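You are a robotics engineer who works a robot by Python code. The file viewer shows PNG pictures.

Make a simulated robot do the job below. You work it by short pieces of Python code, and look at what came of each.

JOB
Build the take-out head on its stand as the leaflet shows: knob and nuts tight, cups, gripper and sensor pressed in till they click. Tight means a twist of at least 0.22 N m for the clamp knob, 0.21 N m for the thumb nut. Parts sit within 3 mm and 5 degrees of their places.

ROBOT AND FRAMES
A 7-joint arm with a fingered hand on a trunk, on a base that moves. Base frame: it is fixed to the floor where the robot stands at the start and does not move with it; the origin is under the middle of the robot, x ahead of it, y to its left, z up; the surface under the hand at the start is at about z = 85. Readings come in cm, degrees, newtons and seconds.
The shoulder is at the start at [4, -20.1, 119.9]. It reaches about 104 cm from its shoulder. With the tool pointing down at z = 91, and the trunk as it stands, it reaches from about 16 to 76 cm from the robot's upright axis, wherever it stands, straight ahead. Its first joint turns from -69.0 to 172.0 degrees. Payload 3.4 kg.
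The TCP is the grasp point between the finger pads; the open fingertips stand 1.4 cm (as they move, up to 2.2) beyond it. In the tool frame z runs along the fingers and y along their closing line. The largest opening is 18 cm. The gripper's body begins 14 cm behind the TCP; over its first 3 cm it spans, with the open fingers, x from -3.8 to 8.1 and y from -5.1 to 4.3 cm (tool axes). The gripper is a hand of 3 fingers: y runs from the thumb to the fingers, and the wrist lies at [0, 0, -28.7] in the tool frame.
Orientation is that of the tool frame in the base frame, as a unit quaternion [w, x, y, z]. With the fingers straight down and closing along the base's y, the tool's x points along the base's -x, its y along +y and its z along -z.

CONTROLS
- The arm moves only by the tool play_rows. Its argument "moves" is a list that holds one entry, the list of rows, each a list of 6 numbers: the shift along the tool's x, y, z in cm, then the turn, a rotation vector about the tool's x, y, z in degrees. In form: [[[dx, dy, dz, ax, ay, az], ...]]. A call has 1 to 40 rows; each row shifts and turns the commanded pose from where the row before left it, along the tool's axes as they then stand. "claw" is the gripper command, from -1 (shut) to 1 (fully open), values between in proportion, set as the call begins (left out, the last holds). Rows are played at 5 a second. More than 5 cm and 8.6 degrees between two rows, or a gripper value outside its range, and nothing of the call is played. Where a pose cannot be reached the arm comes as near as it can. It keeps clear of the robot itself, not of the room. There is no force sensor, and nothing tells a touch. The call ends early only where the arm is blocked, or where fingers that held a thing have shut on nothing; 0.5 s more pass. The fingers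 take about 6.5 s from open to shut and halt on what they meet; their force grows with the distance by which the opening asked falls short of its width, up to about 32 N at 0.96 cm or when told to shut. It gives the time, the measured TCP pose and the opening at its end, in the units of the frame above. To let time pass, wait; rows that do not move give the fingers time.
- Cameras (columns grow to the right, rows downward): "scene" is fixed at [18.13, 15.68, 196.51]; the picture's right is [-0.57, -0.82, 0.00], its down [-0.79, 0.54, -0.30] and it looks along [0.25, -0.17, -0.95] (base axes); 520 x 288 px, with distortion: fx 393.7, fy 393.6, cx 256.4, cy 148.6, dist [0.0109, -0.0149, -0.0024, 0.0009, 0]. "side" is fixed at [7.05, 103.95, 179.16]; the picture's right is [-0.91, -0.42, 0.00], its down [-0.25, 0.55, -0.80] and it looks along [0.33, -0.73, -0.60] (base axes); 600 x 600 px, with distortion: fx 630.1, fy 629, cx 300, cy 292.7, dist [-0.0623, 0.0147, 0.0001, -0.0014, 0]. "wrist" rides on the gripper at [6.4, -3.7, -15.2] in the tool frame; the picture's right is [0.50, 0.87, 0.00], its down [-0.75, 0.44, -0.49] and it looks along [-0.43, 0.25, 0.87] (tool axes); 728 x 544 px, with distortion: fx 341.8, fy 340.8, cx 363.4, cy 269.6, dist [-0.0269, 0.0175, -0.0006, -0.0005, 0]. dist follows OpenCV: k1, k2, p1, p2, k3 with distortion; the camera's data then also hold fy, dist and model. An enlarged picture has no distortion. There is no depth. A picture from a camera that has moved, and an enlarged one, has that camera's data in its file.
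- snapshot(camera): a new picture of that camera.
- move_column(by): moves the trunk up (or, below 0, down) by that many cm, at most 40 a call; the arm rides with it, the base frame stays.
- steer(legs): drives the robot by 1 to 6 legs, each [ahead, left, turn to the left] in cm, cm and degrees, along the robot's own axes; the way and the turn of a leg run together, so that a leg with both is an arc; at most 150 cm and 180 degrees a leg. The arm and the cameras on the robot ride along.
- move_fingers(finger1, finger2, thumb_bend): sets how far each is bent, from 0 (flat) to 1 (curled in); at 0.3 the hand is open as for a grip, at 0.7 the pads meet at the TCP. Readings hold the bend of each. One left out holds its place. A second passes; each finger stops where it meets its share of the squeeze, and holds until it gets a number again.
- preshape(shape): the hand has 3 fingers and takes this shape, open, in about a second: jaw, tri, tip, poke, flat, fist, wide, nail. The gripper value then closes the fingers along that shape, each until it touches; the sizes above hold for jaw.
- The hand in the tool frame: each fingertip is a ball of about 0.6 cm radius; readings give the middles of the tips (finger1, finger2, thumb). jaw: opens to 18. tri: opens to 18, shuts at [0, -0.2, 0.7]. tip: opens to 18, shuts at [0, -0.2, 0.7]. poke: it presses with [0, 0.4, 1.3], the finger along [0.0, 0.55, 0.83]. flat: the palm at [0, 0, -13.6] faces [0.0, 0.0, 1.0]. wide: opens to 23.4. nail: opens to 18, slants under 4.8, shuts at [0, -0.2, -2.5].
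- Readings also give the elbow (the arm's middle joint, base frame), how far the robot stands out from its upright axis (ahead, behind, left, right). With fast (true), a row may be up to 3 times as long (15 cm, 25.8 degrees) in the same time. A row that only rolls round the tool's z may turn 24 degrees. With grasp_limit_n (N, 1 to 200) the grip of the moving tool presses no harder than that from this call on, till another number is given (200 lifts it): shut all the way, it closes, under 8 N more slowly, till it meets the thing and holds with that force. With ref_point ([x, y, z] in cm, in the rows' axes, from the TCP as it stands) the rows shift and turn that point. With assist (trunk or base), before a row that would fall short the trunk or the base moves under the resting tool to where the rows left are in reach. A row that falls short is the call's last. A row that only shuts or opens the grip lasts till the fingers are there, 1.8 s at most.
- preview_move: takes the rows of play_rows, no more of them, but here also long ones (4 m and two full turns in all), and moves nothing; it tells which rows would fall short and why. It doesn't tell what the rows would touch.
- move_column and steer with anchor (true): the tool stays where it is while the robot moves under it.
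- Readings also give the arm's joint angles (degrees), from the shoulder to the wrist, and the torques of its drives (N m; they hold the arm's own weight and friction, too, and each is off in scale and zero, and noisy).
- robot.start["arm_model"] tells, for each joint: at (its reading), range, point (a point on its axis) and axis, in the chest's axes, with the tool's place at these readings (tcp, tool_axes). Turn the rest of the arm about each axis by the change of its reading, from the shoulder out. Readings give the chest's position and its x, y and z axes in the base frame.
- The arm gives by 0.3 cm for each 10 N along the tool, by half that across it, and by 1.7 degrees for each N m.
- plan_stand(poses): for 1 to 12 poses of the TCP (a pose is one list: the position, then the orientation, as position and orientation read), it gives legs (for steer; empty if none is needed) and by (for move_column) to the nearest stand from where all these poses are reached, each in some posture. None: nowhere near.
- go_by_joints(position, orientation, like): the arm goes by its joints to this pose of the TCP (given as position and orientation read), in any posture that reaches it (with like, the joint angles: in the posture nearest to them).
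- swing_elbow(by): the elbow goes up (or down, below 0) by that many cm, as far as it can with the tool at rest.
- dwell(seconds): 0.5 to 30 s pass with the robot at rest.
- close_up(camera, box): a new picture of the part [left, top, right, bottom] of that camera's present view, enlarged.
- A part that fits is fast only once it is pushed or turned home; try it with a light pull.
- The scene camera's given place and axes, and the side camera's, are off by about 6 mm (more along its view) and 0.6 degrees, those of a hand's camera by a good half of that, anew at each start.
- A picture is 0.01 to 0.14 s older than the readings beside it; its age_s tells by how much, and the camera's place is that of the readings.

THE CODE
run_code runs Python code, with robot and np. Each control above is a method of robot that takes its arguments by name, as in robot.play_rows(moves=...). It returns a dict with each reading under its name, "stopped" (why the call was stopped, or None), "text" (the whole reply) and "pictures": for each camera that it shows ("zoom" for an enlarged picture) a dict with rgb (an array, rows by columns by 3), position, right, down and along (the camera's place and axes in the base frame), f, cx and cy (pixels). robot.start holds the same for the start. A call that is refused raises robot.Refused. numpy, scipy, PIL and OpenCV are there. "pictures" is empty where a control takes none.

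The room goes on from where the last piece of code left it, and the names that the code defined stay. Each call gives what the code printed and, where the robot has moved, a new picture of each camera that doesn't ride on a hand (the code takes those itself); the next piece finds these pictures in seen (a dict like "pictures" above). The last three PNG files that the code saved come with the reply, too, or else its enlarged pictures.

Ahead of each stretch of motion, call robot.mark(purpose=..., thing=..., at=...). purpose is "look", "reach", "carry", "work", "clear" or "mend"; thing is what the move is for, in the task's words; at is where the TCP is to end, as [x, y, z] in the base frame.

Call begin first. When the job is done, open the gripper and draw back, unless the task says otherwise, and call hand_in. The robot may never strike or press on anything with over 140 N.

Request:
begin()

```text
The code runs in /workdir/runs/start0.
time: 0.0
position: [40.52, -33.29, 110.04]
orientation: [-0.001, 0.0, 1.0, 0.001]
width: 18.0
shape: jaw
bend: [0.3, 0.3, 0.3]
fingertips: [[8.22, 4.81, 0.71], [-8.28, 4.84, 0.68], [0.12, -9.63, 0.7]]
joint angles: [-3.4, 124.6, 14.1, 110.9, -56.3, 82.6, 115.3]
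joint torques: [10.8, 14.16, 7.43, -3.47, 0.78, 0.1, -0.05]
elbow: [9.94, -51.26, 142.14]
trunk travel left (down, up): [-30.6, 23.6]
robot x, y, heading: [-0.27, -0.07, 0.4]
stands out: [49.8, 25.6, 23.7, 60.6]
chest position: [2.24, -0.69, 119.95]
chest axes: [[0.9976, 0.0004, -0.0686], [0.0, 1.0, 0.0053], [0.0686, -0.0053, 0.9976]]
at 0 s; pictures: scene, side
```

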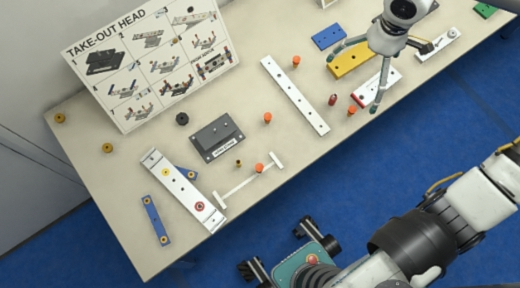

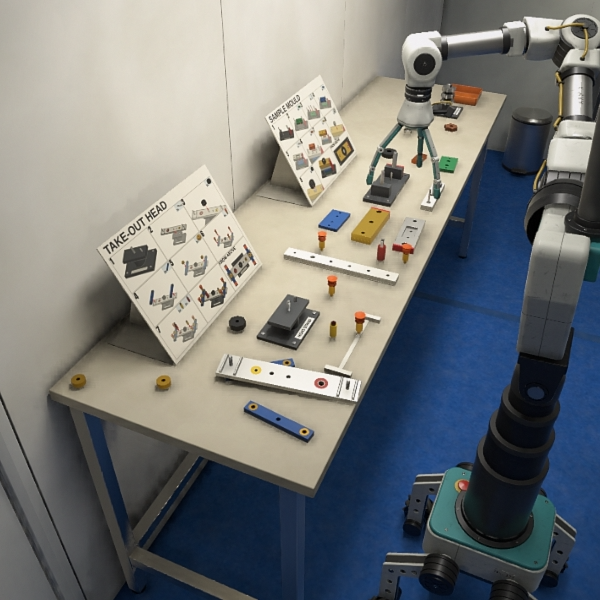

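```python
from PIL import Image
import os
print(os.getcwd())
print({k:(v if k!='pictures' else None) for k,v in robot.start.items()})
def save(pic,name):
    Image.fromarray(pic['rgb']).save(name)
r=robot.close_up(camera='scene',box=[55,0,245,140])
print(r['text']); z=r['pictures']['zoom']; print({k:v for k,v in z.items() if k!='rgb'}, z['rgb'].shape)
save(z,'a.png')
r=robot.close_up(camera='side',box=[90,160,270,370])
save(r['pictures']['zoom'],'b.png')
r=robot.snapshot(camera='wrist')
save(r['pictures']['wrist'],'c.png')
```

```text
/workdir/runs/start0
{'stopped': None, 'text': 'time: 0.0\nposition: [40.52, -33.29, 110.04]\norientation: [-0.001, 0.0, 1.0, 0.001]\nwidth: 18.0\nshape: jaw\nbend: [0.3, 0.3, 0.3]\nfingertips: [[8.22, 4.81, 0.71], [-8.28, 4.84, 0.68], [0.12, -9.63, 0.7]]\njoint angles: [-3.4, 124.6, 14.1, 110.9, -56.3, 82.6, 115.3]\njoint torques: [10.8, 14.16, 7.43, -3.47, 0.78, 0.1, -0.05]\nelbow: [9.94, -51.26, 142.14]\ntrunk travel left (down, up): [-30.6, 23.6]\nrobot x, y, heading: [-0.27, -0.07, 0.4]\nstands out: [49.8, 25.6, 23.7, 60.6]\nchest position: [2.24, -0.69, 119.95]\nchest axes: [[0.9976, 0.0004, -0.0686], [0.0, 1.0, 0.0053], [0.0686, -0.0053, 0.9976]]', 'time': 0.0, 'position': [40.52, -33.29, 110.04], 'orientation': [-0.001, 0.0, 1.0, 0.001], 'width': 18.0, 'shape': 'jaw', 'bend': [0.3, 0.3, 0.3], 'fingertips': [[8.22, 4.81, 0.71], [-8.28, 4.84, 0.68], [0.12, -9.63, 0.7]], 'joint angles': [-3.4, 124.6, 14.1, 110.9, -56.3, 82.6, 115.3], 'joint torques': [10.8, 14.16, 7.43, -3.47, 0.78, 0.1, -0.05], 'elbow': [9.94, -51.26, 142.14], 'trunk travel left (down, up)': [-30.6, 23.6], 'robot x, y, heading': [-0.27, -0.07, 0.4], 'stands out': [49.8, 25.6, 23.7, 60.6], 'chest position': [2.24, -0.69, 119.95], 'chest axes': [[0.9976, 0.0004, -0.0686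], [0.0, 1.0, 0.0053], [0.0686, -0.0053, 0.9976]], 'pictures': None, 'arm_model': {'at': [-3.39, 124.65, 14.07, 110.89, -56.27, 82.6, 115.34], 'range': [[-66.0, 170.0], [-23.0, 147.0], [-147.0, 147.0], [2.0, 144.0], [-164.0, 164.0], [-115.0, 115.0], [-172.0, 172.0]], 'point': [[1.74, -11.97, 0.11], [1.74, -19.46, 0.15], [2.11, -28.92, 6.75], [6.12, -50.56, 22.62], [17.62, -48.06, 23.71], [36.63, -31.87, 21.77], [37.02, -31.93, 16.28]], 'axis': [[-0.0004, -1.0, 0.0053], [-0.9984, 0.0007, 0.0571], [0.0322, -0.8197, 0.5719], [-0.197, 0.5558, 0.8076], [0.904, 0.4218, -0.0698], [-0.4249, 0.9044, -0.0385], [0.07, -0.0096, -0.9975]], 'slides': [False, False, False, False, False, False, False], 'tcp': [38.64, -32.15, -6.88], 'tool_axes': [[-0.9975, 0.0015, -0.07], [0.0022, 1.0, -0.0094], [0.07, -0.0096, -0.9975]]}}
2.07 times; it has an f, cx and cy of its own
{'position': array([ 18.13,  15.68, 196.51]), 'right': array([-0.5654, -0.8248,  0.    ]), 'down': array([-0.7857,  0.5385, -0.3045]), 'along': array([ 0.2511, -0.1721, -0.9525]), 'f': 814.3, 'cx': 479.9, 'cy': 306.1, 'age_s': 0.018} (289, 520, 3)
at 0 s; pictures: a.png, b.png, c.png
```

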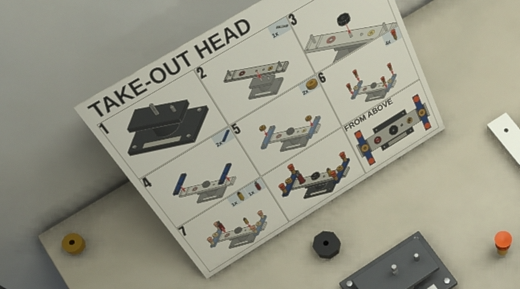

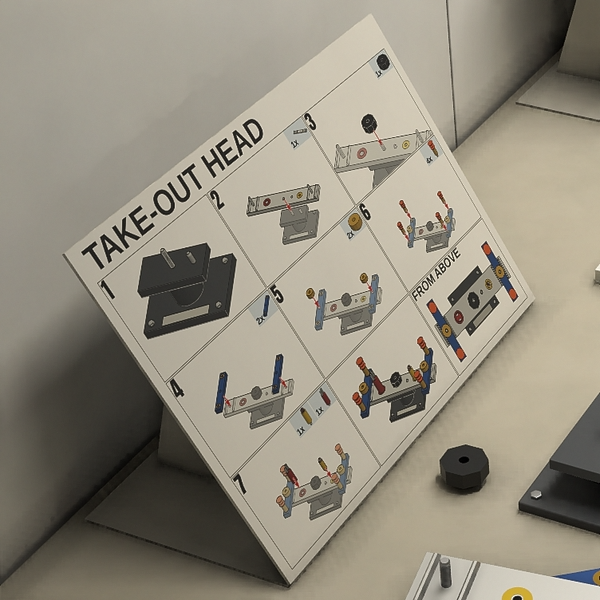

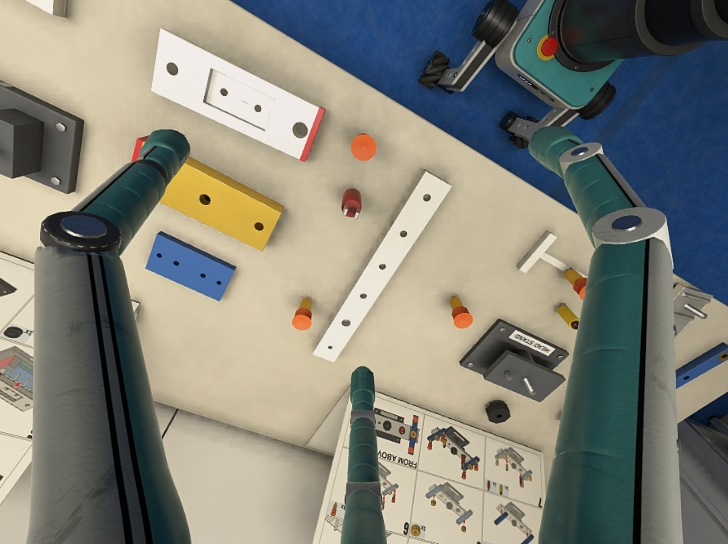

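```python
def zoom(cam,box,name=None):
    r=robot.close_up(camera=cam,box=box)
    z=r['pictures']['zoom']
    if name: save(z,name)
    return z
zoom('side',[110,200,210,300],'a.png')
zoom('side',[165,170,265,270],'b.png')
zoom('side',[140,260,240,360],'c.png')
```

```text
at 0 s; pictures: a.png, b.png, c.png
```

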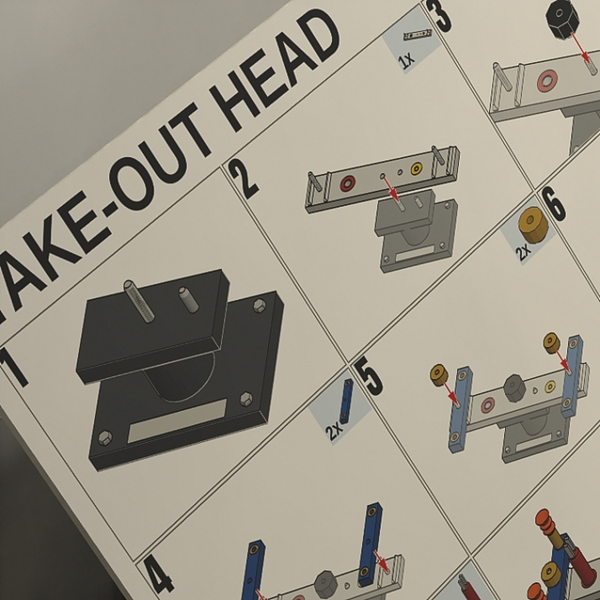

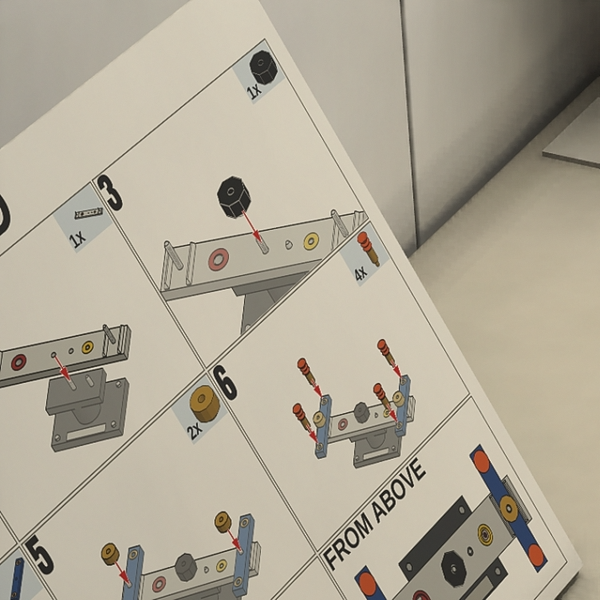

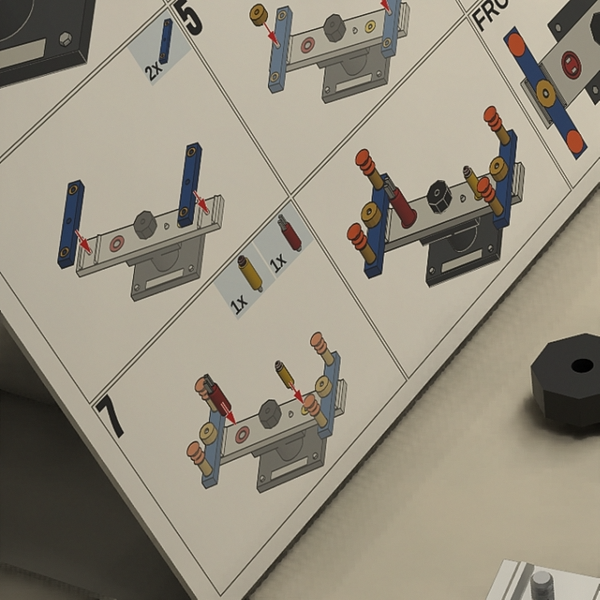

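```python
zoom('side',[205,225,275,295],'a.png')
zoom('side',[205,280,385,460],'b.png')
zoom('side',[270,200,440,370],'c.png')
```

```text
at 0 s; pictures: a.png, b.png, c.png
```

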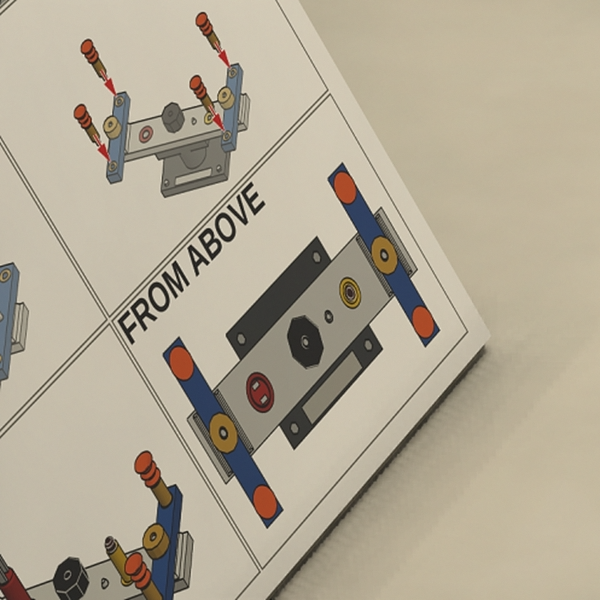

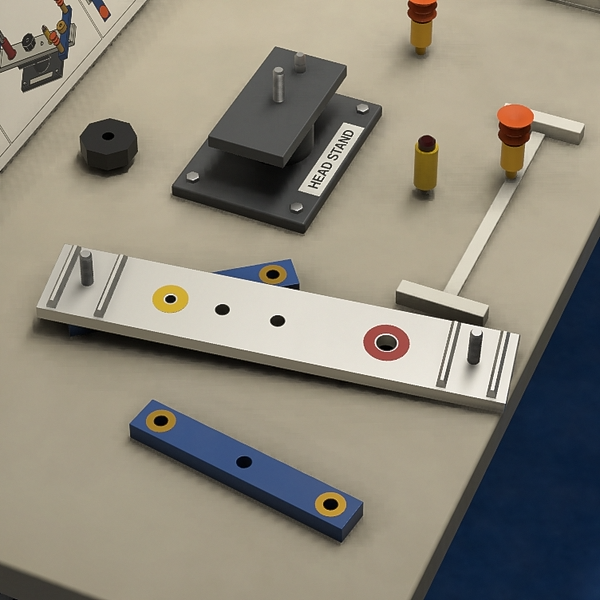

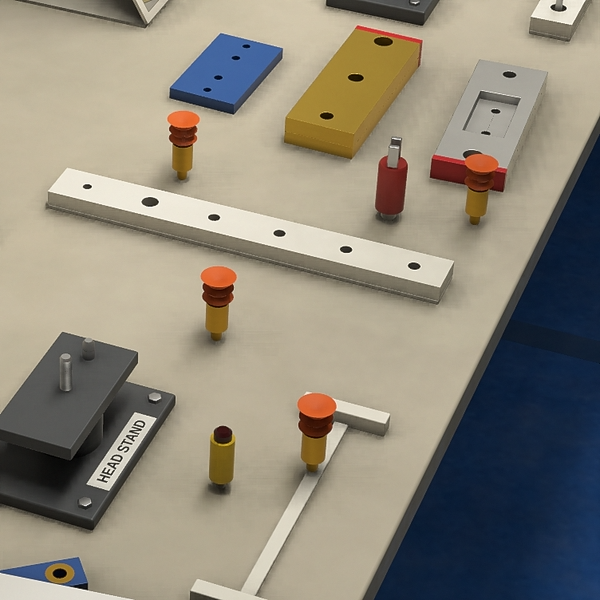

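```python
zoom('scene',[110,140,290,250],'a.png')
zoom('scene',[160,100,300,190],'b.png')
zoom('scene',[245,45,405,140],'c.png')
```

```text
at 0 s; pictures: a.png, b.png, c.png
```

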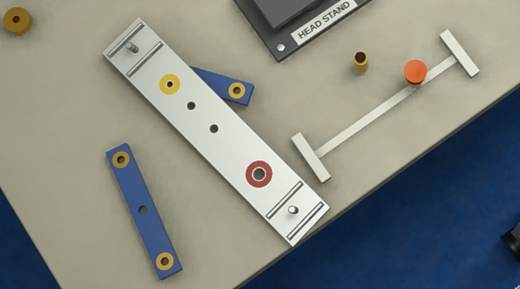

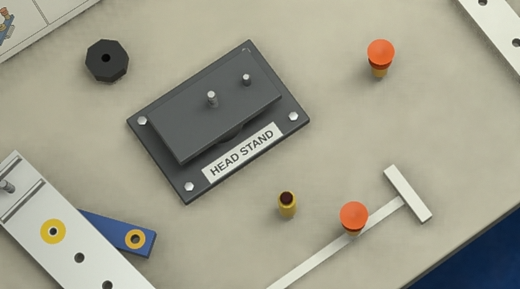

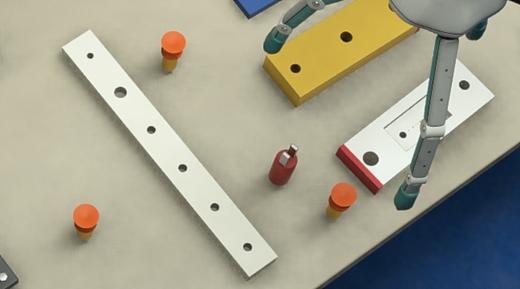

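```python
import cv2
from scipy.spatial.transform import Rotation as Rot
from scipy.optimize import least_squares
np.set_printoptions(precision=3,suppress=True,linewidth=160)
def ray(p,u,v):
    if 'dist' in p and p.get('dist') is not None:
        K=np.array([[p['f'],0,p['cx']],[0,p.get('fy',p['f']),p['cy']],[0,0,1]])
        xy=cv2.undistortPoints(np.array([[[u,v]]],float),K,np.array(p['dist'],float))[0,0]
    else:
        xy=[(u-p['cx'])/p['f'],(v-p['cy'])/p['f']]
    d=np.array(p['right'])*xy[0]+np.array(p['down'])*xy[1]+np.array(p['along'])
    return np.array(p['position'],float),d/np.linalg.norm(d)
def onz(p,u,v,z):
    o,d=ray(p,u,v); return o+d*(z-o[2])/d[2]
def tri(obs):
    A=np.zeros((3,3));b=np.zeros(3);rs=[]
    for p,u,v in obs:
        o,d=ray(p,u,v);M=np.eye(3)-np.outer(d,d);A+=M;b+=M@o;rs.append((o,M))
    X=np.linalg.solve(A,b)
    return X,[round(float(np.linalg.norm(M@(X-o))),3) for o,M in rs]
def proj(p,X):
    X=np.atleast_2d(np.array(X,float))-np.array(p['position'])
    R=np.array([p['right'],p['down'],p['along']])
    c=X@R.T
    if 'dist' in p and p.get('dist') is not None:
        K=np.array([[p['f'],0,p['cx']],[0,p.get('fy',p['f']),p['cy']],[0,0,1]])
        uv=cv2.projectPoints(c,np.zeros(3),np.zeros(3),K,np.array(p['dist'],float))[0][:,0]
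    else:
        uv=np.c_[c[:,0]/c[:,2]*p['f']+p['cx'],c[:,1]/c[:,2]*p['f']+p['cy']]
    return uv.squeeze()
W0=robot.snapshot(camera='wrist')['pictures']['wrist']
print({k:v for k,v in W0.items() if k!='rgb'})
SC0=robot.snapshot(camera='scene')['pictures']['scene']; SD0=robot.snapshot(camera='side')['pictures']['side']
print({k:v for k,v in SC0.items() if k!='rgb'})
print({k:v for k,v in SD0.items() if k!='rgb'})
P={}
P['sd_stand']=zoom('side',[245,275,335,365],'a.png')
P['sc_stand']=zoom('scene',[170,110,260,160],'b.png')
P['w_stand']=zoom('wrist',[450,310,610,430],'c.png')
for k in P: print(k,{a:b for a,b in P[k].items() if a!='rgb'},P[k]['rgb'].shape)
```

```text
{'position': array([ 34.22, -36.84, 125.21]), 'right': array([-0.499,  0.867,  0.   ]), 'down': array([0.755, 0.434, 0.492]), 'along': array([ 0.426,  0.245, -0.871]), 'f': 341.8, 'cx': 363.4, 'cy': 269.6, 'fy': 340.8, 'dist': array([-0.027,  0.018, -0.001, -0.001,  0.   ]), 'model': 'radial', 'age_s': 0.033}
{'position': array([ 18.13,  15.68, 196.51]), 'right': array([-0.565, -0.825,  0.   ]), 'down': array([-0.786,  0.538, -0.304]), 'along': array([ 0.251, -0.172, -0.953]), 'f': 393.7, 'cx': 256.4, 'cy': 148.6, 'fy': 393.6, 'dist': array([ 0.011, -0.015, -0.002,  0.001,  0.   ]), 'model': 'radial', 'age_s': 0.018}
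{'position': array([  7.05, 103.95, 179.16]), 'right': array([-0.91 , -0.415,  0.   ]), 'down': array([-0.251,  0.549, -0.797]), 'along': array([ 0.331, -0.725, -0.604]), 'f': 630.1, 'cx': 300.0, 'cy': 292.7, 'fy': 629.0, 'dist': array([-0.062,  0.015,  0.   , -0.001,  0.   ]), 'model': 'radial', 'age_s': 0.025}
sd_stand {'position': array([  7.05, 103.95, 179.16]), 'right': array([-0.91 , -0.415,  0.   ]), 'down': array([-0.251,  0.549, -0.797]), 'along': array([ 0.331, -0.725, -0.604]), 'f': 4188.8, 'cx': 366.4, 'cy': 117.7, 'age_s': 0.025} (600, 600, 3)
sc_stand {'position': array([ 18.13,  15.68, 196.51]), 'right': array([-0.565, -0.825,  0.   ]), 'down': array([-0.786,  0.538, -0.304]), 'along': array([ 0.251, -0.172, -0.953]), 'f': 2274.4, 'cx': 499.3, 'cy': 222.7, 'age_s': 0.018} (289, 520, 3)
w_stand {'position': array([ 34.22, -36.84, 125.21]), 'right': array([-0.499,  0.867,  0.   ]), 'down': array([0.755, 0.434, 0.492]), 'along': array([ 0.426,  0.245, -0.871]), 'f': 1517.0, 'cx': -382.7, 'cy': -180.3, 'age_s': 0.033} (543, 728, 3)
at 0 s; pictures: a.png, b.png, c.png
```

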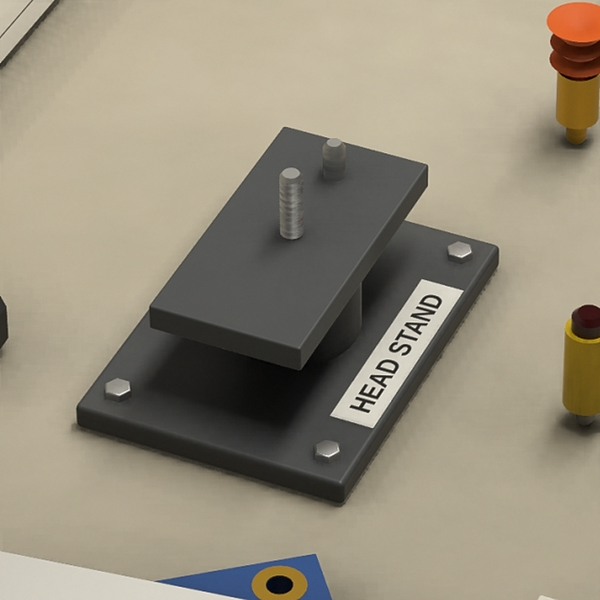

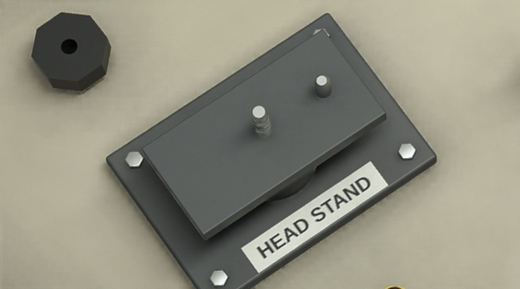

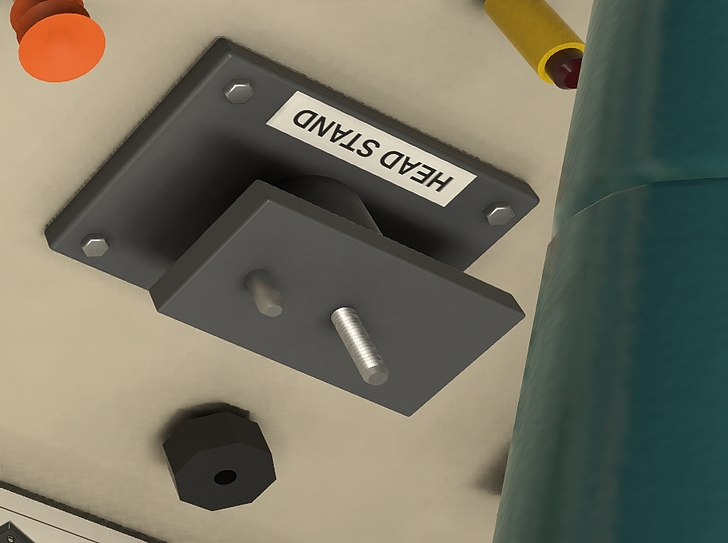

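```python
OBS={}  # name -> list of (pickey,u,v)
def ob(n,*a):
    OBS.setdefault(n,[])
    for k,u,v in a: OBS[n].append((k,u,v))
def T(n):
    X,e=tri([(P[k],u,v) for k,u,v in OBS[n]]); print(n,X,e); return X
ob('stud_top',('sd_stand',290.5,173.5),('sc_stand',259,112),('w_stand',376.5,378))
ob('pin_top',('sd_stand',335,143),('sc_stand',322,80.5),('w_stand',273,310))
ob('boltNL',('sd_stand',327,448),('sc_stand',218.5,277.5),('w_stand',501,215))
ob('boltNR',('sd_stand',459.5,249),('sc_stand',406.5,151),('w_stand',239,93))
ob('boltFL',('sd_stand',118,387),('sc_stand',134,159))
ob('topNL',('sd_stand',301,350),('sc_stand',203,234),('w_stand',525,316))
ob('topFL',('sd_stand',149,308),('sc_stand',142,149),('w_stand',410,416))
ob('topNR',('sd_stand',428,165),('sc_stand',386,113),('w_stand',269,199))
ob('topFR',('sd_stand',284,127),('w_stand',158,311))
for n in OBS: T(n)
P['sd_beamY']=zoom('side',[210,335,300,425],'a.png')
P['sd_beamR']=zoom('side',[285,340,375,430],'b.png')
P['sc_beamY']=zoom('scene',[125,143,215,193],'c.png')
```

```text
stud_top [56.227  3.331 92.224] [0.445, 0.68, 0.247]
pin_top [56.298 -0.288 91.01 ] [0.494, 0.699, 0.216]
boltNL [52.201  9.036 85.853] [0.379, 0.711, 0.339]
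boltNR [52.504 -2.59  85.803] [0.459, 0.693, 0.241]
boltFL [60.152  9.187 85.953] [0.568, 0.568]
topNL [53.334  8.719 89.574] [0.452, 0.721, 0.277]
topFL [58.832  8.891 89.609] [0.416, 0.685, 0.28]
topNR [53.575 -2.195 89.556] [0.462, 0.688, 0.236]
topFR [58.747 -2.074 89.547] [0.142, 0.142]
at 0 s; pictures: a.png, b.png, c.png
```

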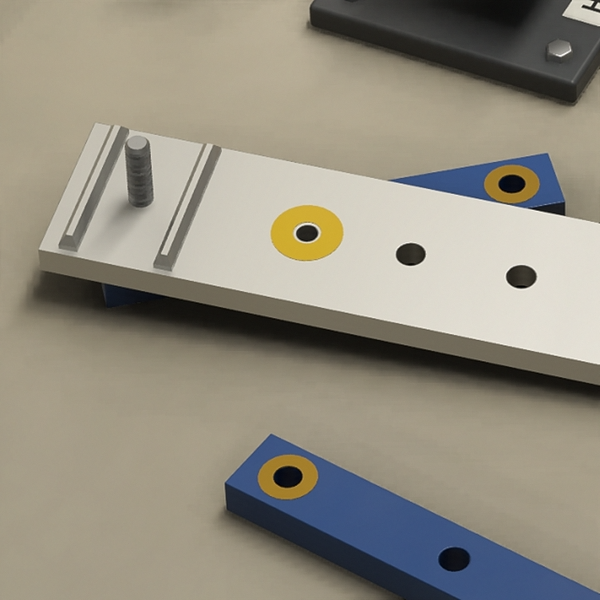

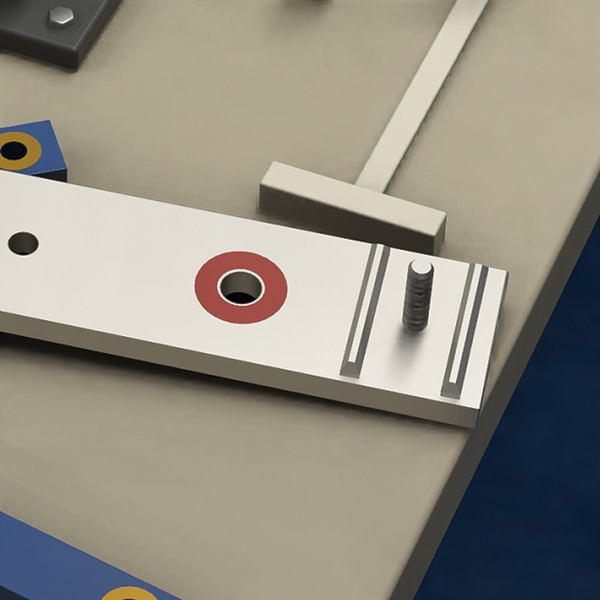

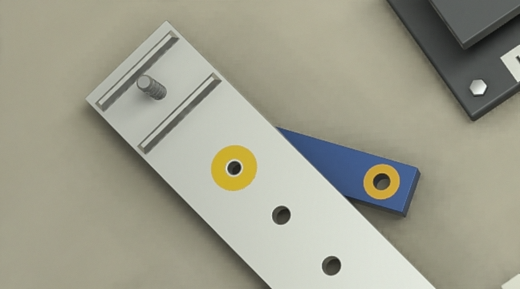

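```python
P['sc_beamR']=zoom('scene',[165,187,255,237],'a.png')
P['sc_arm']=zoom('scene',[110,192,210,248],'b.png')
P['sd_arm']=zoom('side',[235,375,325,465],'c.png')
```

```text
at 0 s; pictures: a.png, b.png, c.png
```

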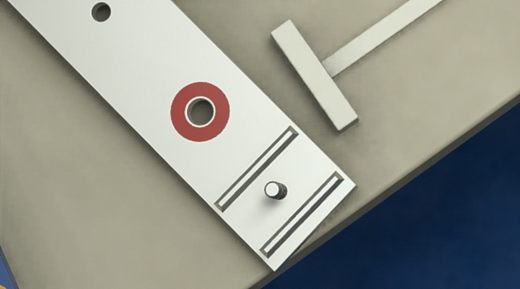

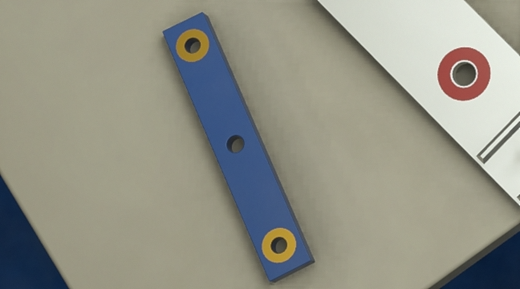

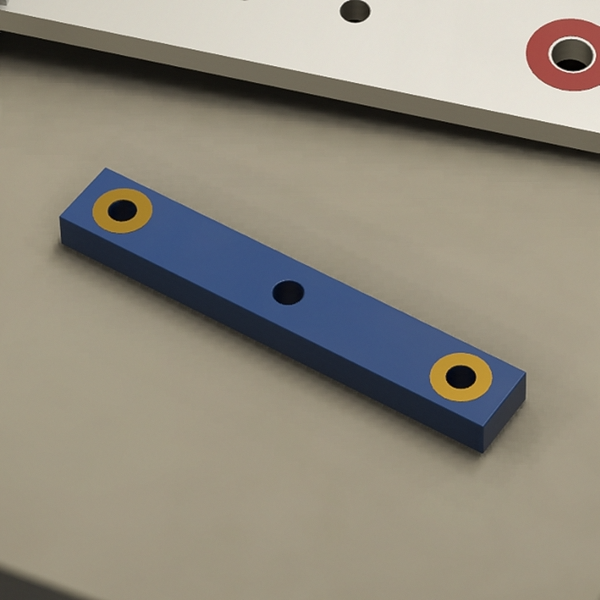

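```python
P['sd_bar']=zoom('side',[280,195,425,340],'a.png')
P['sc_bar']=zoom('scene',[235,50,385,135],'b.png')
P['w_bar']=zoom('wrist',[230,125,550,365],'c.png')
```

```text
at 0 s; pictures: a.png, b.png, c.png
```

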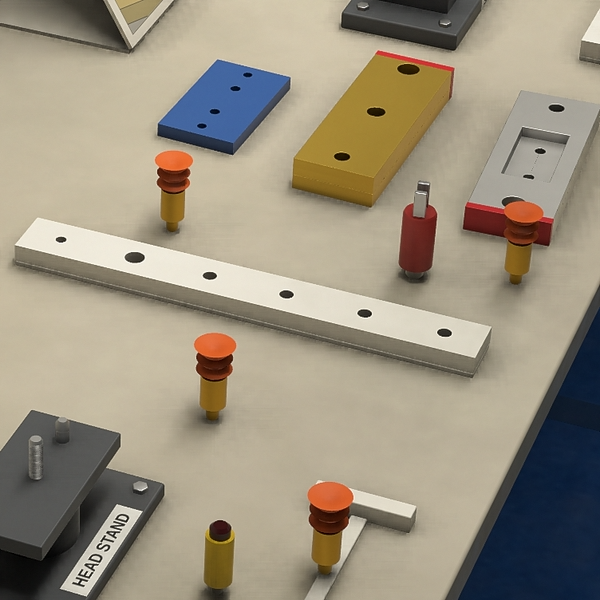

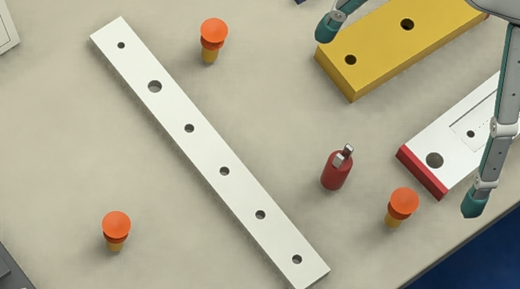

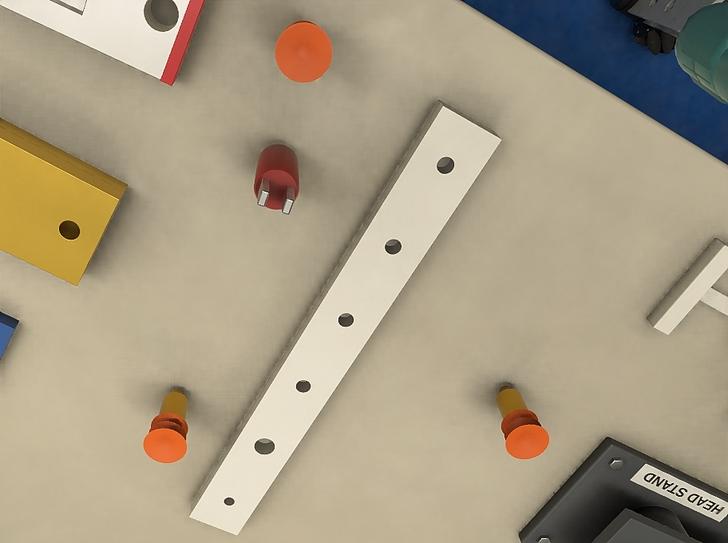

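```python
from scipy.ndimage import map_coordinates, gaussian_filter
def ell(p,u,v,r0,r1,ang=None,ret=False):
    """edge-based ellipse: strongest colour edge between r0 and r1"""
    im=gaussian_filter(p['rgb'].astype(float),(0.6,0.6,0))
    for it in range(2):
        pts=[]
        A=np.radians(np.arange(0,360,6) if ang is None else ang)
        rr=np.arange(r0,r1,0.1)
        for a in A:
            x=u+rr*np.cos(a);y=v+rr*np.sin(a)
            c=np.stack([map_coordinates(im[...,i],[y,x],order=1,mode='nearest') for i in range(3)],1)
            g=np.linalg.norm(gaussian_filter(np.gradient(c,axis=0),(5,0)),axis=1)
            k=np.argmax(g);pts.append((x[k],y[k]))
        pts=np.array(pts,np.float32);q=pts
        for j in range(4):
            e=cv2.fitEllipse(q)
            th=np.radians(e[2]);d=pts-np.array(e[0])
            a_=d@[np.cos(th),np.sin(th)]/(e[1][0]/2);b_=d@[-np.sin(th),np.cos(th)]/(e[1][1]/2)
            res=np.abs(np.hypot(a_,b_)-1)*e[1][0]/2
            q=pts[res<=max(0.35,np.percentile(res,80))]
        u,v=e[0]
    if ret: return e,q
    return e[0]
def obe(n,*a):
    for k,u,v,r in a:
        uu,vv=ell(P[k],u,v,r*0.5,r*1.4)
        if np.hypot(uu-u,vv-v)>2.5: print('warn',n,k,u,v,uu,vv); uu,vv=u,v
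        ob(n,(k,uu,vv))
obe('bar1',('sd_bar',61,239.5,4.5),('sc_bar',121,45,4),('w_bar',229,501,5))
obe('bar2',('sd_bar',134,257.5,8.5),('sc_bar',154.5,86,7),('w_bar',264,446,9))
obe('bar3',('sd_bar',210,275.5,6),('sc_bar',189,128,5),('w_bar',303,386,7))
obe('bar4',('sd_bar',286.5,294,6),('sc_bar',224,171,5),('w_bar',346,320,7.5))
obe('bar5',('sd_bar',364.5,313,6),('sc_bar',260,214.5,5),('w_bar',393,246.5,8))
obe('bar6',('sd_bar',444.5,332.5,6),('sc_bar',296.5,259,5),('w_bar',445.5,165,8.5))
obe('yel1',('sd_bar',342,156.5,6.5),('sc_bar',350,59.5,5.5),('w_bar',69,230,10))
obe('bYel',('sd_beamY',307,233,32),('sc_beamY',234,168,23))
obe('bPin',('sd_beamY',411,254,13),('sc_beamY',281,215,9.5))
obe('bMid',('sd_beamY',521.5,276,13),('sc_beamY',331,265.5,9.5))
obe('bRed',('sd_beamR',241,287,55),('sc_beamR',200,112,36))
obe('a1A',('sd_beamY',512,184,13),('sc_beamY',381.5,181.5,9))
obe('a2A',('sd_arm',122,210,13),('sc_arm',192.5,45.5,8))
obe('a2M',('sd_arm',288.5,292.5,13),('sc_arm',235.5,143.5,9))
obe('a2B',('sd_arm',461,377,13),('sc_arm',279,245,8))
ob('bStudY',('sd_beamY',137,143),('sc_beamY',143.5,82))
ob('bStudR',('sd_beamR',421.5,267),('sc_beamR',272.5,188.5))
ob('bc1',('sd_beamY',39,250),('sc_beamY',86,98.5))
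ob('bc2',('sd_beamY',96,123),('sc_beamY',167,21))
ob('bc3',('sd_beamR',478,409),('sc_beamR',274,271))
ob('bc4',('sd_beamR',508,270),('sc_beamR',356,185))
ob('cupA',('sd_bar',174,160),('sc_bar',214,30.5),('w_bar',165.5,446))
ob('cupB',('sd_bar',523.5,212),('sc_bar',404,200.5),('w_bar',303.5,52))
ob('cupC',('sd_bar',215.5,344),('sc_bar',116,224.5),('w_bar',527,441.5))
for n in OBS: T(n)
P['sd_nuts']=zoom('side',[60,320,180,440],'a.png')
P['sc_nuts']=zoom('scene',[40,105,130,160],'b.png')
P['sd_knob']=zoom('side',[200,290,290,380],'c.png')
```

```text
warn bRed sd_beamR 241 287 249.464111328125 265.9479675292969
stud_top [56.227  3.331 92.224] [0.445, 0.68, 0.247]
pin_top [56.298 -0.288 91.01 ] [0.494, 0.699, 0.216]
boltNL [52.201  9.036 85.853] [0.379, 0.711, 0.339]
boltNR [52.504 -2.59  85.803] [0.459, 0.693, 0.241]
boltFL [60.152  9.187 85.953] [0.568, 0.568]
topNL [53.334  8.719 89.574] [0.452, 0.721, 0.277]
topFL [58.832  8.891 89.609] [0.416, 0.685, 0.28]
topNR [53.575 -2.195 89.556] [0.462, 0.688, 0.236]
topFR [58.747 -2.074 89.547] [0.142, 0.142]
bar1 [ 67.481 -23.499  86.204] [0.714, 0.717, 0.018]
bar2 [ 62.284 -23.635  86.129] [0.678, 0.711, 0.043]
bar3 [ 57.085 -23.771  86.06 ] [0.642, 0.71, 0.079]
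bar4 [ 51.873 -23.905  85.993] [0.599, 0.709, 0.119]
bar5 [ 46.656 -24.04   85.934] [0.559, 0.719, 0.166]
bar6 [ 41.43  -24.177  85.888] [0.516, 0.724, 0.211]
yel1 [ 54.159 -39.962  86.609] [0.731, 0.708, 0.025]
bYel [55.407 21.307 86.933] [0.511, 0.511]
bPin [52.088 20.621 86.724] [0.496, 0.496]
bMid [48.577 19.899 86.519] [0.484, 0.484]
bRed [41.727 18.503 86.144] [0.475, 0.475]
a1A [50.976 15.625 85.883] [0.509, 0.509]
a2A [51.507 29.945 86.028] [0.469, 0.469]
a2M [45.574 30.711 85.925] [0.44, 0.44]
a2B [39.636 31.501 85.91 ] [0.412, 0.412]
bStudY [60.589 22.592 89.894] [0.529, 0.529]
bStudR [36.195 17.543 88.417] [0.455, 0.455]
bc1 [62.613 25.584 87.082] [0.519, 0.519]
bc2 [63.661 20.172 87.542] [0.532, 0.532]
bc3 [33.372 19.657 85.46 ] [0.421, 0.421]
bc4 [34.478 14.164 85.912] [0.457, 0.457]
cupA [ 62.274 -29.906  89.97 ] [0.719, 0.667, 0.056]
cupB [ 39.67  -33.808  89.543] [0.546, 0.738, 0.196]
cupC [ 51.819 -11.87   89.969] [0.513, 0.692, 0.188]
at 0 s; pictures: a.png, b.png, c.png
```

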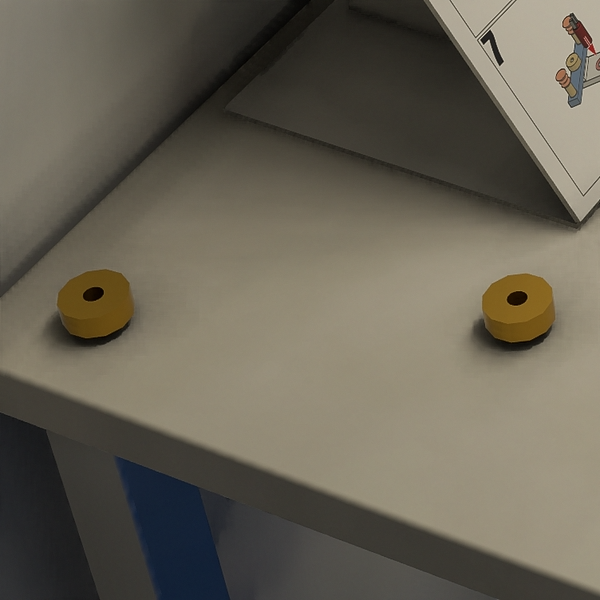

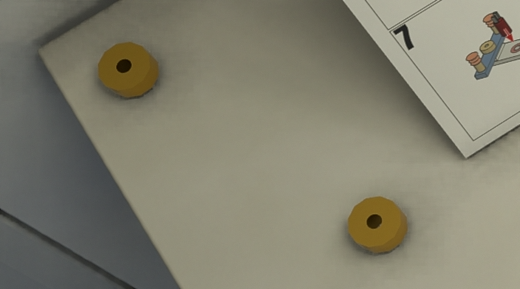

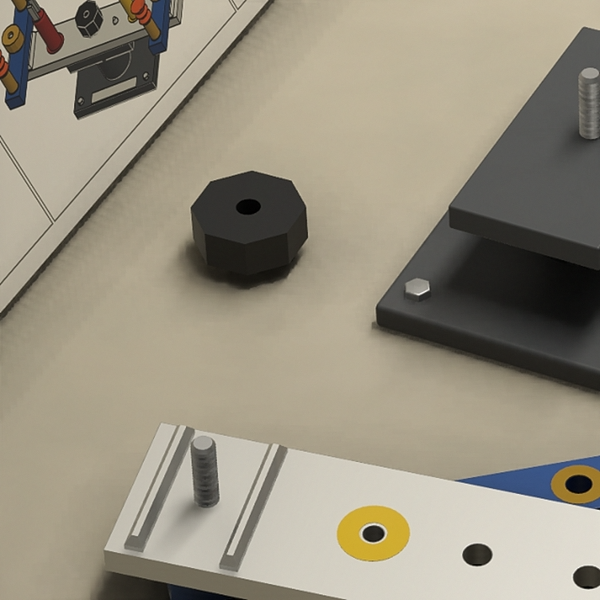

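```python
obe('nutFar',('sd_nuts',93,294,9),('sc_nuts',124,66,7))
obe('nutNear',('sd_nuts',517,298.5,9),('sc_nuts',374,221.5,7))
obe('knob',('sd_knob',248,206.5,10),('sc_stand',69,46.5,7.5),('w_stand',225.5,477,9))
for n in ['nutFar','nutNear','knob']: T(n)
P['sd_hand']=zoom('side',[350,90,470,210],'a.png')
P['sc_hand']=zoom('scene',[280,0,490,120],'b.png')
def Rq(q): return Rot.from_quat([q[1],q[2],q[3],q[0]]).as_matrix()
S0=robot.start
R0=Rq(S0['orientation']);p0=np.array(S0['position'])
tips=np.array(S0['fingertips'])@R0.T+p0
print(tips)
print(proj(P['sd_hand'],tips),proj(P['sc_hand'],tips),proj(W0,tips))
P['sd_cups']=zoom('side',[305,265,385,345],'c.png')
```

```text
nutFar [87.795 38.982 86.937] [0.598, 0.598]
nutNear [71.601 31.649 86.67 ] [0.55, 0.55]
knob [66.825  8.806 86.847] [0.483, 0.724, 0.258]
[[ 32.299 -28.479 109.356]
 [ 48.799 -28.449 109.353]
 [ 40.399 -42.919 109.321]]
[[429.379 512.975]
 [100.144 447.043]
 [347.21  361.699]] [[237.518 272.246]
 [135.2   150.862]
 [294.762 140.358]] [[548.127 143.361]
 [363.383 375.066]
 [174.115 138.86 ]]
at 0 s; pictures: a.png, b.png, c.png
```

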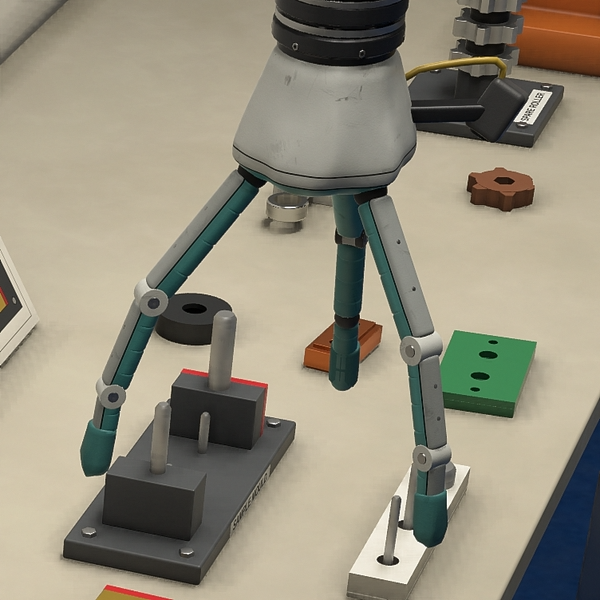

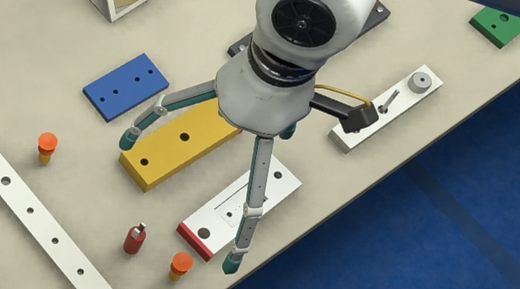

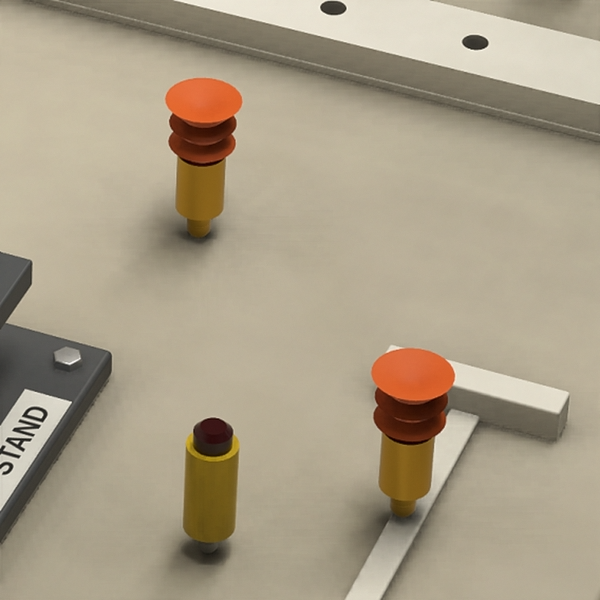

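```python
def mosaic(ims,name,ncol=None):
    ncol=ncol or len(ims)
    h=max(i.shape[0] for i in ims);w=max(i.shape[1] for i in ims)
    nr=(len(ims)+ncol-1)//ncol
    M=np.zeros((h*nr,w*ncol,3),np.uint8)
    for k,i in enumerate(ims):
        M[(k//ncol)*h:(k//ncol)*h+i.shape[0],(k%ncol)*w:(k%ncol)*w+i.shape[1]]=i
    Image.fromarray(M).save(name)
SIZE={'scene':(520,288),'side':(600,600),'wrist':(728,544)}
def zat(cam,X,k=6,base=None):
    base=base or {'scene':SC0,'side':SD0}.get(cam) or robot.snapshot(camera='wrist')['pictures']['wrist']
    u,v=proj(base,X);w,h=SIZE[cam];bw,bh=w/k,h/k
    l=min(max(u-bw/2,0),w-bw);t=min(max(v-bh/2,0),h-bh)
    z=zoom(cam,[int(round(l)),int(round(t)),int(round(l+bw)),int(round(t+bh))]);z['cam']=cam
    return z
def crop(p,X,half=60,s=3,uv=None):
    u,v=uv if uv is not None else proj(p,X);u0=int(round(u))-half;v0=int(round(v))-half
    M=np.array([[s,0,-s*u0],[0,s,-s*v0]],float)
    im=cv2.warpAffine(p['rgb'],M,(int(2*half*s),int(2*half*s)),flags=cv2.INTER_CUBIC)
    q=dict(p);q['rgb']=im;q['f']=p['f']*s;q['cx']=(p['cx']-u0)*s;q['cy']=(p['cy']-v0)*s
    if 'fy' in q: q['fy']=p['fy']*s
    return q
def mark(p,X,r=None,col=(255,0,255),im=None):
    im=p['rgb'].copy() if im is None else im
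    for x in np.atleast_2d(X):
        u,v=proj(p,x)
        cv2.drawMarker(im,(int(round(u)),int(round(v))),col,cv2.MARKER_CROSS,9,1)
        if r:
            d=np.dot(x-p['position'],p['along']);cv2.circle(im,(int(round(u)),int(round(v))),int(round(r*p['f']/d)),col,1)
    return im
ims=[]
for cam in ['side','scene']:
    for i in range(3):
        z=zat(cam,tips[i]);c=crop(z,tips[i],60,3);P[f'{cam}_tip{i}']=c;ims.append(mark(c,tips[i],0.6))
mosaic(ims,'a.png',3)
ims=[]
for i in range(3):
    z=zat('wrist',tips[i],4,W0);c=crop(z,tips[i],180,1);P[f'w_tip{i}']=c;ims.append(mark(c,tips[i],0.6))
mosaic(ims,'b.png',3)
```

```text
at 0 s; pictures: a.png, b.png
```

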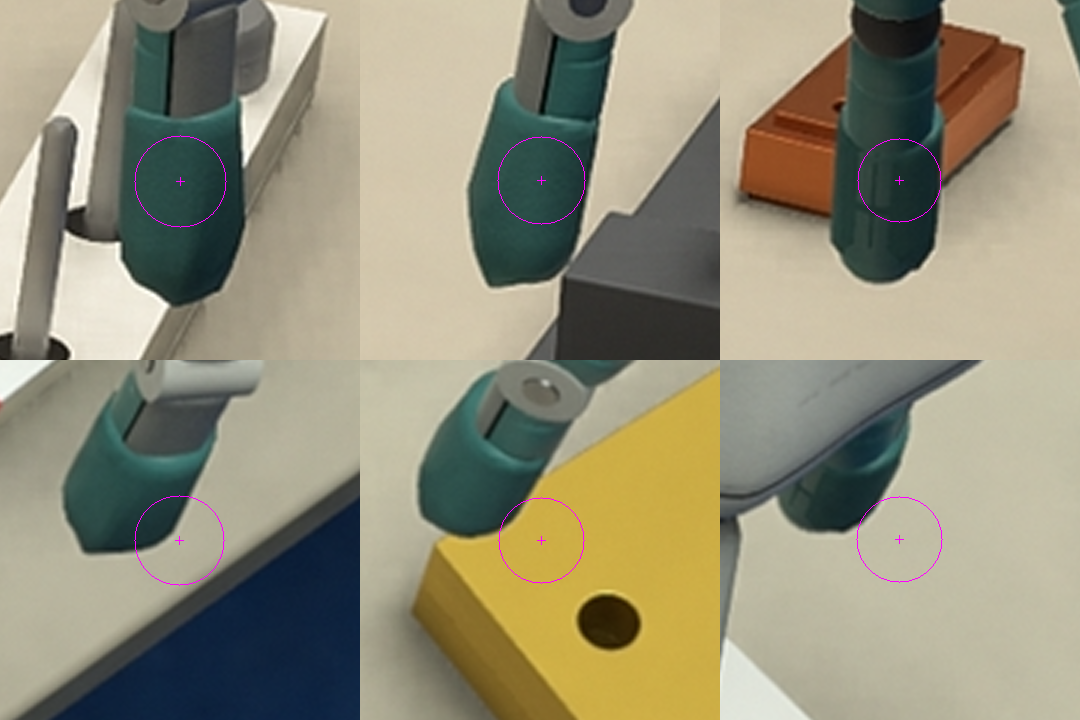

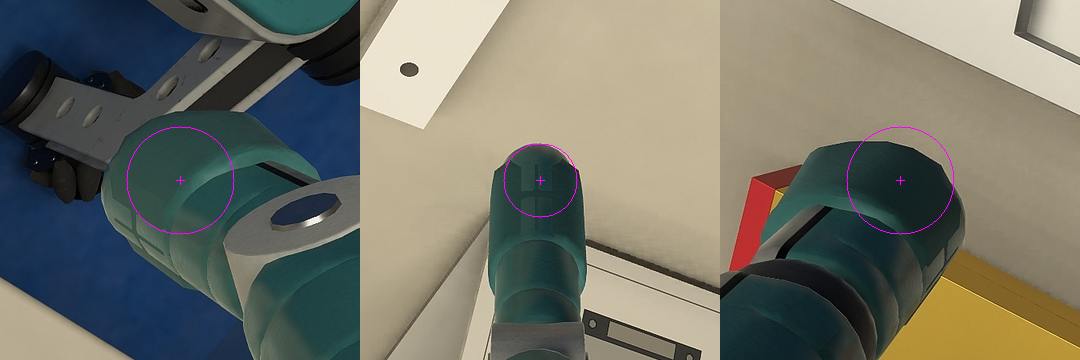

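```python
def camof(k):
    if k.startswith('sd') or k.startswith('side'): return 'side'
    if k.startswith('sc'): return 'scene'
    return 'wrist'
CAL={'side':np.zeros(6),'scene':np.zeros(6),'wrist':np.zeros(6)}
def Rc(p):
    R=np.array([p['right'],p['down'],p['along']],float).T
    U,_,V=np.linalg.svd(R);return U@V
def corr(p,cam=None,c=None):
    cam=cam or p['cam'];c=CAL[cam] if c is None else c
    R=Rc(p);q=dict(p);q['position']=np.array(p['position'])+R@c[:3]
    R2=R@Rot.from_rotvec(np.radians(c[3:])).as_matrix()
    q['right'],q['down'],q['along']=R2.T
    return q
KNOWN={}
nomt=np.array([[8.3,4.8,.7],[-8.3,4.8,.7],[0,-9.6,.7]])@R0.T+p0
for i,(a,b) in enumerate([((178,255),(125,150)),((165,240),(115,135)),((162,240),(115,130))]):
    OBS[f'tip{i}']=[(f'side_tip{i}',*a),(f'scene_tip{i}',*b)];KNOWN[f'tip{i}']=(nomt[i],0.2)
LEVEL=[['bar%d'%i for i in range(1,7)],['a1A','a2A','a2M','a2B'],['nutFar','nutNear'],['cupA','cupB','cupC'],['topNL','topFL','topNR','topFR'],['boltNL','boltNR','boltFL']]
def bundle(verbose=True):
    global PT
    names=[n for n in OBS if len(OBS[n])>=2]
    X0=np.array([tri([(corr(P[k],camof(k)),u,v) for k,u,v in OBS[n]])[0] for n in names])
    cams=['side','scene','wrist']
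    rows=[]
    for i,n in enumerate(names):
        for k,u,v in OBS[n]:
            p=P[k];R=Rc(p);o,d=ray(p,u,v)
            dc=np.linalg.solve(np.array([p['right'],p['down'],p['along']]).T,d)
            rows.append((i,cams.index(camof(k)),o,R,dc[:2]/dc[2],min(p['f'],4000)))
    I=np.array([r[0] for r in rows]);C=np.array([r[1] for r in rows]);O=np.array([r[2] for r in rows]);RR=np.array([r[3] for r in rows]);XY=np.array([r[4] for r in rows]);F=np.array([r[5] for r in rows])
    sig=np.array([[.45,.45,.8,.45,.45,.45]]*2+[[.25,.25,.4,.25,.25,.25]])
    def res(x):
        c=x[:18].reshape(3,6);X=x[18:].reshape(-1,3)
        dR=Rot.from_rotvec(np.radians(c[:,3:])).as_matrix()
        l=np.einsum('nji,nj->ni',RR,X[I]-O)-c[C,:3]
        l=np.einsum('nji,nj->ni',dR[C],l)
        r=[((l[:,:2]/l[:,2:]-XY)*F[:,None]/0.6).ravel(),(c/sig).ravel()]
        for n,(x_,s) in KNOWN.items(): r.append((X[names.index(n)]-x_)/s)
        for g in LEVEL:
            z=np.array([X[names.index(n),2] for n in g]);r.append((z-z.mean())/0.02)
        return np.concatenate(r)
    s=least_squares(res,np.r_[np.concatenate([CAL[c] for c in cams]),X0.ravel()],loss='soft_l1',f_scale=2)
    for j,c in enumerate(cams): CAL[c]=s.x[6*j:6*j+6]
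    PT=dict(zip(names,s.x[18:].reshape(-1,3)))
    rr=s.fun[:2*len(I)].reshape(-1,2)*0.6
    print(CAL,'rms px',np.sqrt((rr**2).mean()))
    if verbose:
        for i,n in enumerate(names): print(n,PT[n],np.linalg.norm(rr[I==i],axis=1).round(1))
bundle()
print(nomt)
P['sd_base']=zoom('side',[250,300,550,600],'a.png')
P['sc_base']=zoom('scene',[200,188,380,288],'b.png')
```

```text
{'side': array([ 0.365, -0.342, -0.155,  0.134, -0.06 , -0.299]), 'scene': array([-0.004, -0.285, -0.023, -0.481,  0.451,  0.044]), 'wrist': array([ 0.173, -0.054, -0.08 ,  0.006,  0.19 ,  0.49 ])} rms px 0.246022723877468
stud_top [55.667  3.026 92.791] [0.1 0.2 0.2]
pin_top [55.71  -0.567 91.608] [0.6 0.4 0.2]
boltNL [51.635  8.723 86.506] [0.3 0.4 0.6]
boltNR [51.896 -2.841 86.508] [0.4 0.7 0.2]
boltFL [59.403  8.903 86.511] [0.2 0.2]
topNL [52.79   8.4   90.179] [1.8 0.8 0.6]
topFL [58.26   8.575 90.176] [0.7 1.  0.2]
topNR [52.987 -2.45  90.195] [0.2 0.3 0.3]
topFR [58.497 -2.303 90.193] [0.2 0.1]
bar1 [ 66.661 -23.568  86.897] [0.1 0.1 0.1]
bar2 [ 61.486 -23.687  86.897] [0.1 0.2 0.1]
bar3 [ 56.319 -23.805  86.897] [0.1 0.2 0.1]
bar4 [ 51.148 -23.922  86.896] [0.  0.1 0.1]
bar5 [ 45.981 -24.04   86.896] [0.1 0.2 0. ]
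bar6 [ 40.817 -24.16   86.895] [0.3 0.  0.2]
yel1 [ 53.277 -39.653  87.723] [0.1 0.2 0.1]
bYel [54.694 20.959 87.45 ] [0. 0.]
bPin [51.378 20.282 87.288] [0.1 0.1]
bMid [47.871 19.571 87.133] [0.1 0.1]
bRed [41.032 18.195 86.853] [0.1 0.2]
a1A [50.253 15.322 86.511] [0.1 0.1]
a2A [50.814 29.551 86.513] [0.1 0.1]
a2M [44.882 30.335 86.506] [0.2 0.3]
a2B [38.97  31.11  86.515] [0.2 0.2]
bStudY [59.892 22.231 90.32 ] [0.2 0.3]
bStudR [35.531 17.254 89.186] [0.3 0.4]
bc1 [61.909 25.203 87.473] [0.2 0.3]
bc2 [62.947 19.819 87.966] [0.3 0.4]
bc3 [32.711 19.358 86.265] [0.3 0.4]
bc4 [33.805 13.904 86.748] [0. 0.]
cupA [ 61.476 -29.889  90.709] [0.3 0.2 0.3]
cupB [ 39.041 -33.601  90.699] [0.4 0.4 0. ]
cupC [ 51.194 -12.064  90.7  ] [0.2 0.6 0.4]
nutFar [87.171 38.531 86.9  ] [0.1 0.2]
nutNear [70.91  31.231 86.9  ] [0. 0.]
knob [66.193  8.472 87.367] [0.1 0.2 0.1]
tip0 [ 32.174 -28.499 109.269] [0.2 0.1]
tip1 [ 48.918 -28.382 109.361] [0.2 0.2]
tip2 [ 40.56  -42.97  109.314] [0.8 0.4]
[[ 32.219 -28.489 109.366]
 [ 48.819 -28.489 109.333]
 [ 40.519 -42.889 109.321]]
at 0 s; pictures: a.png, b.png
```

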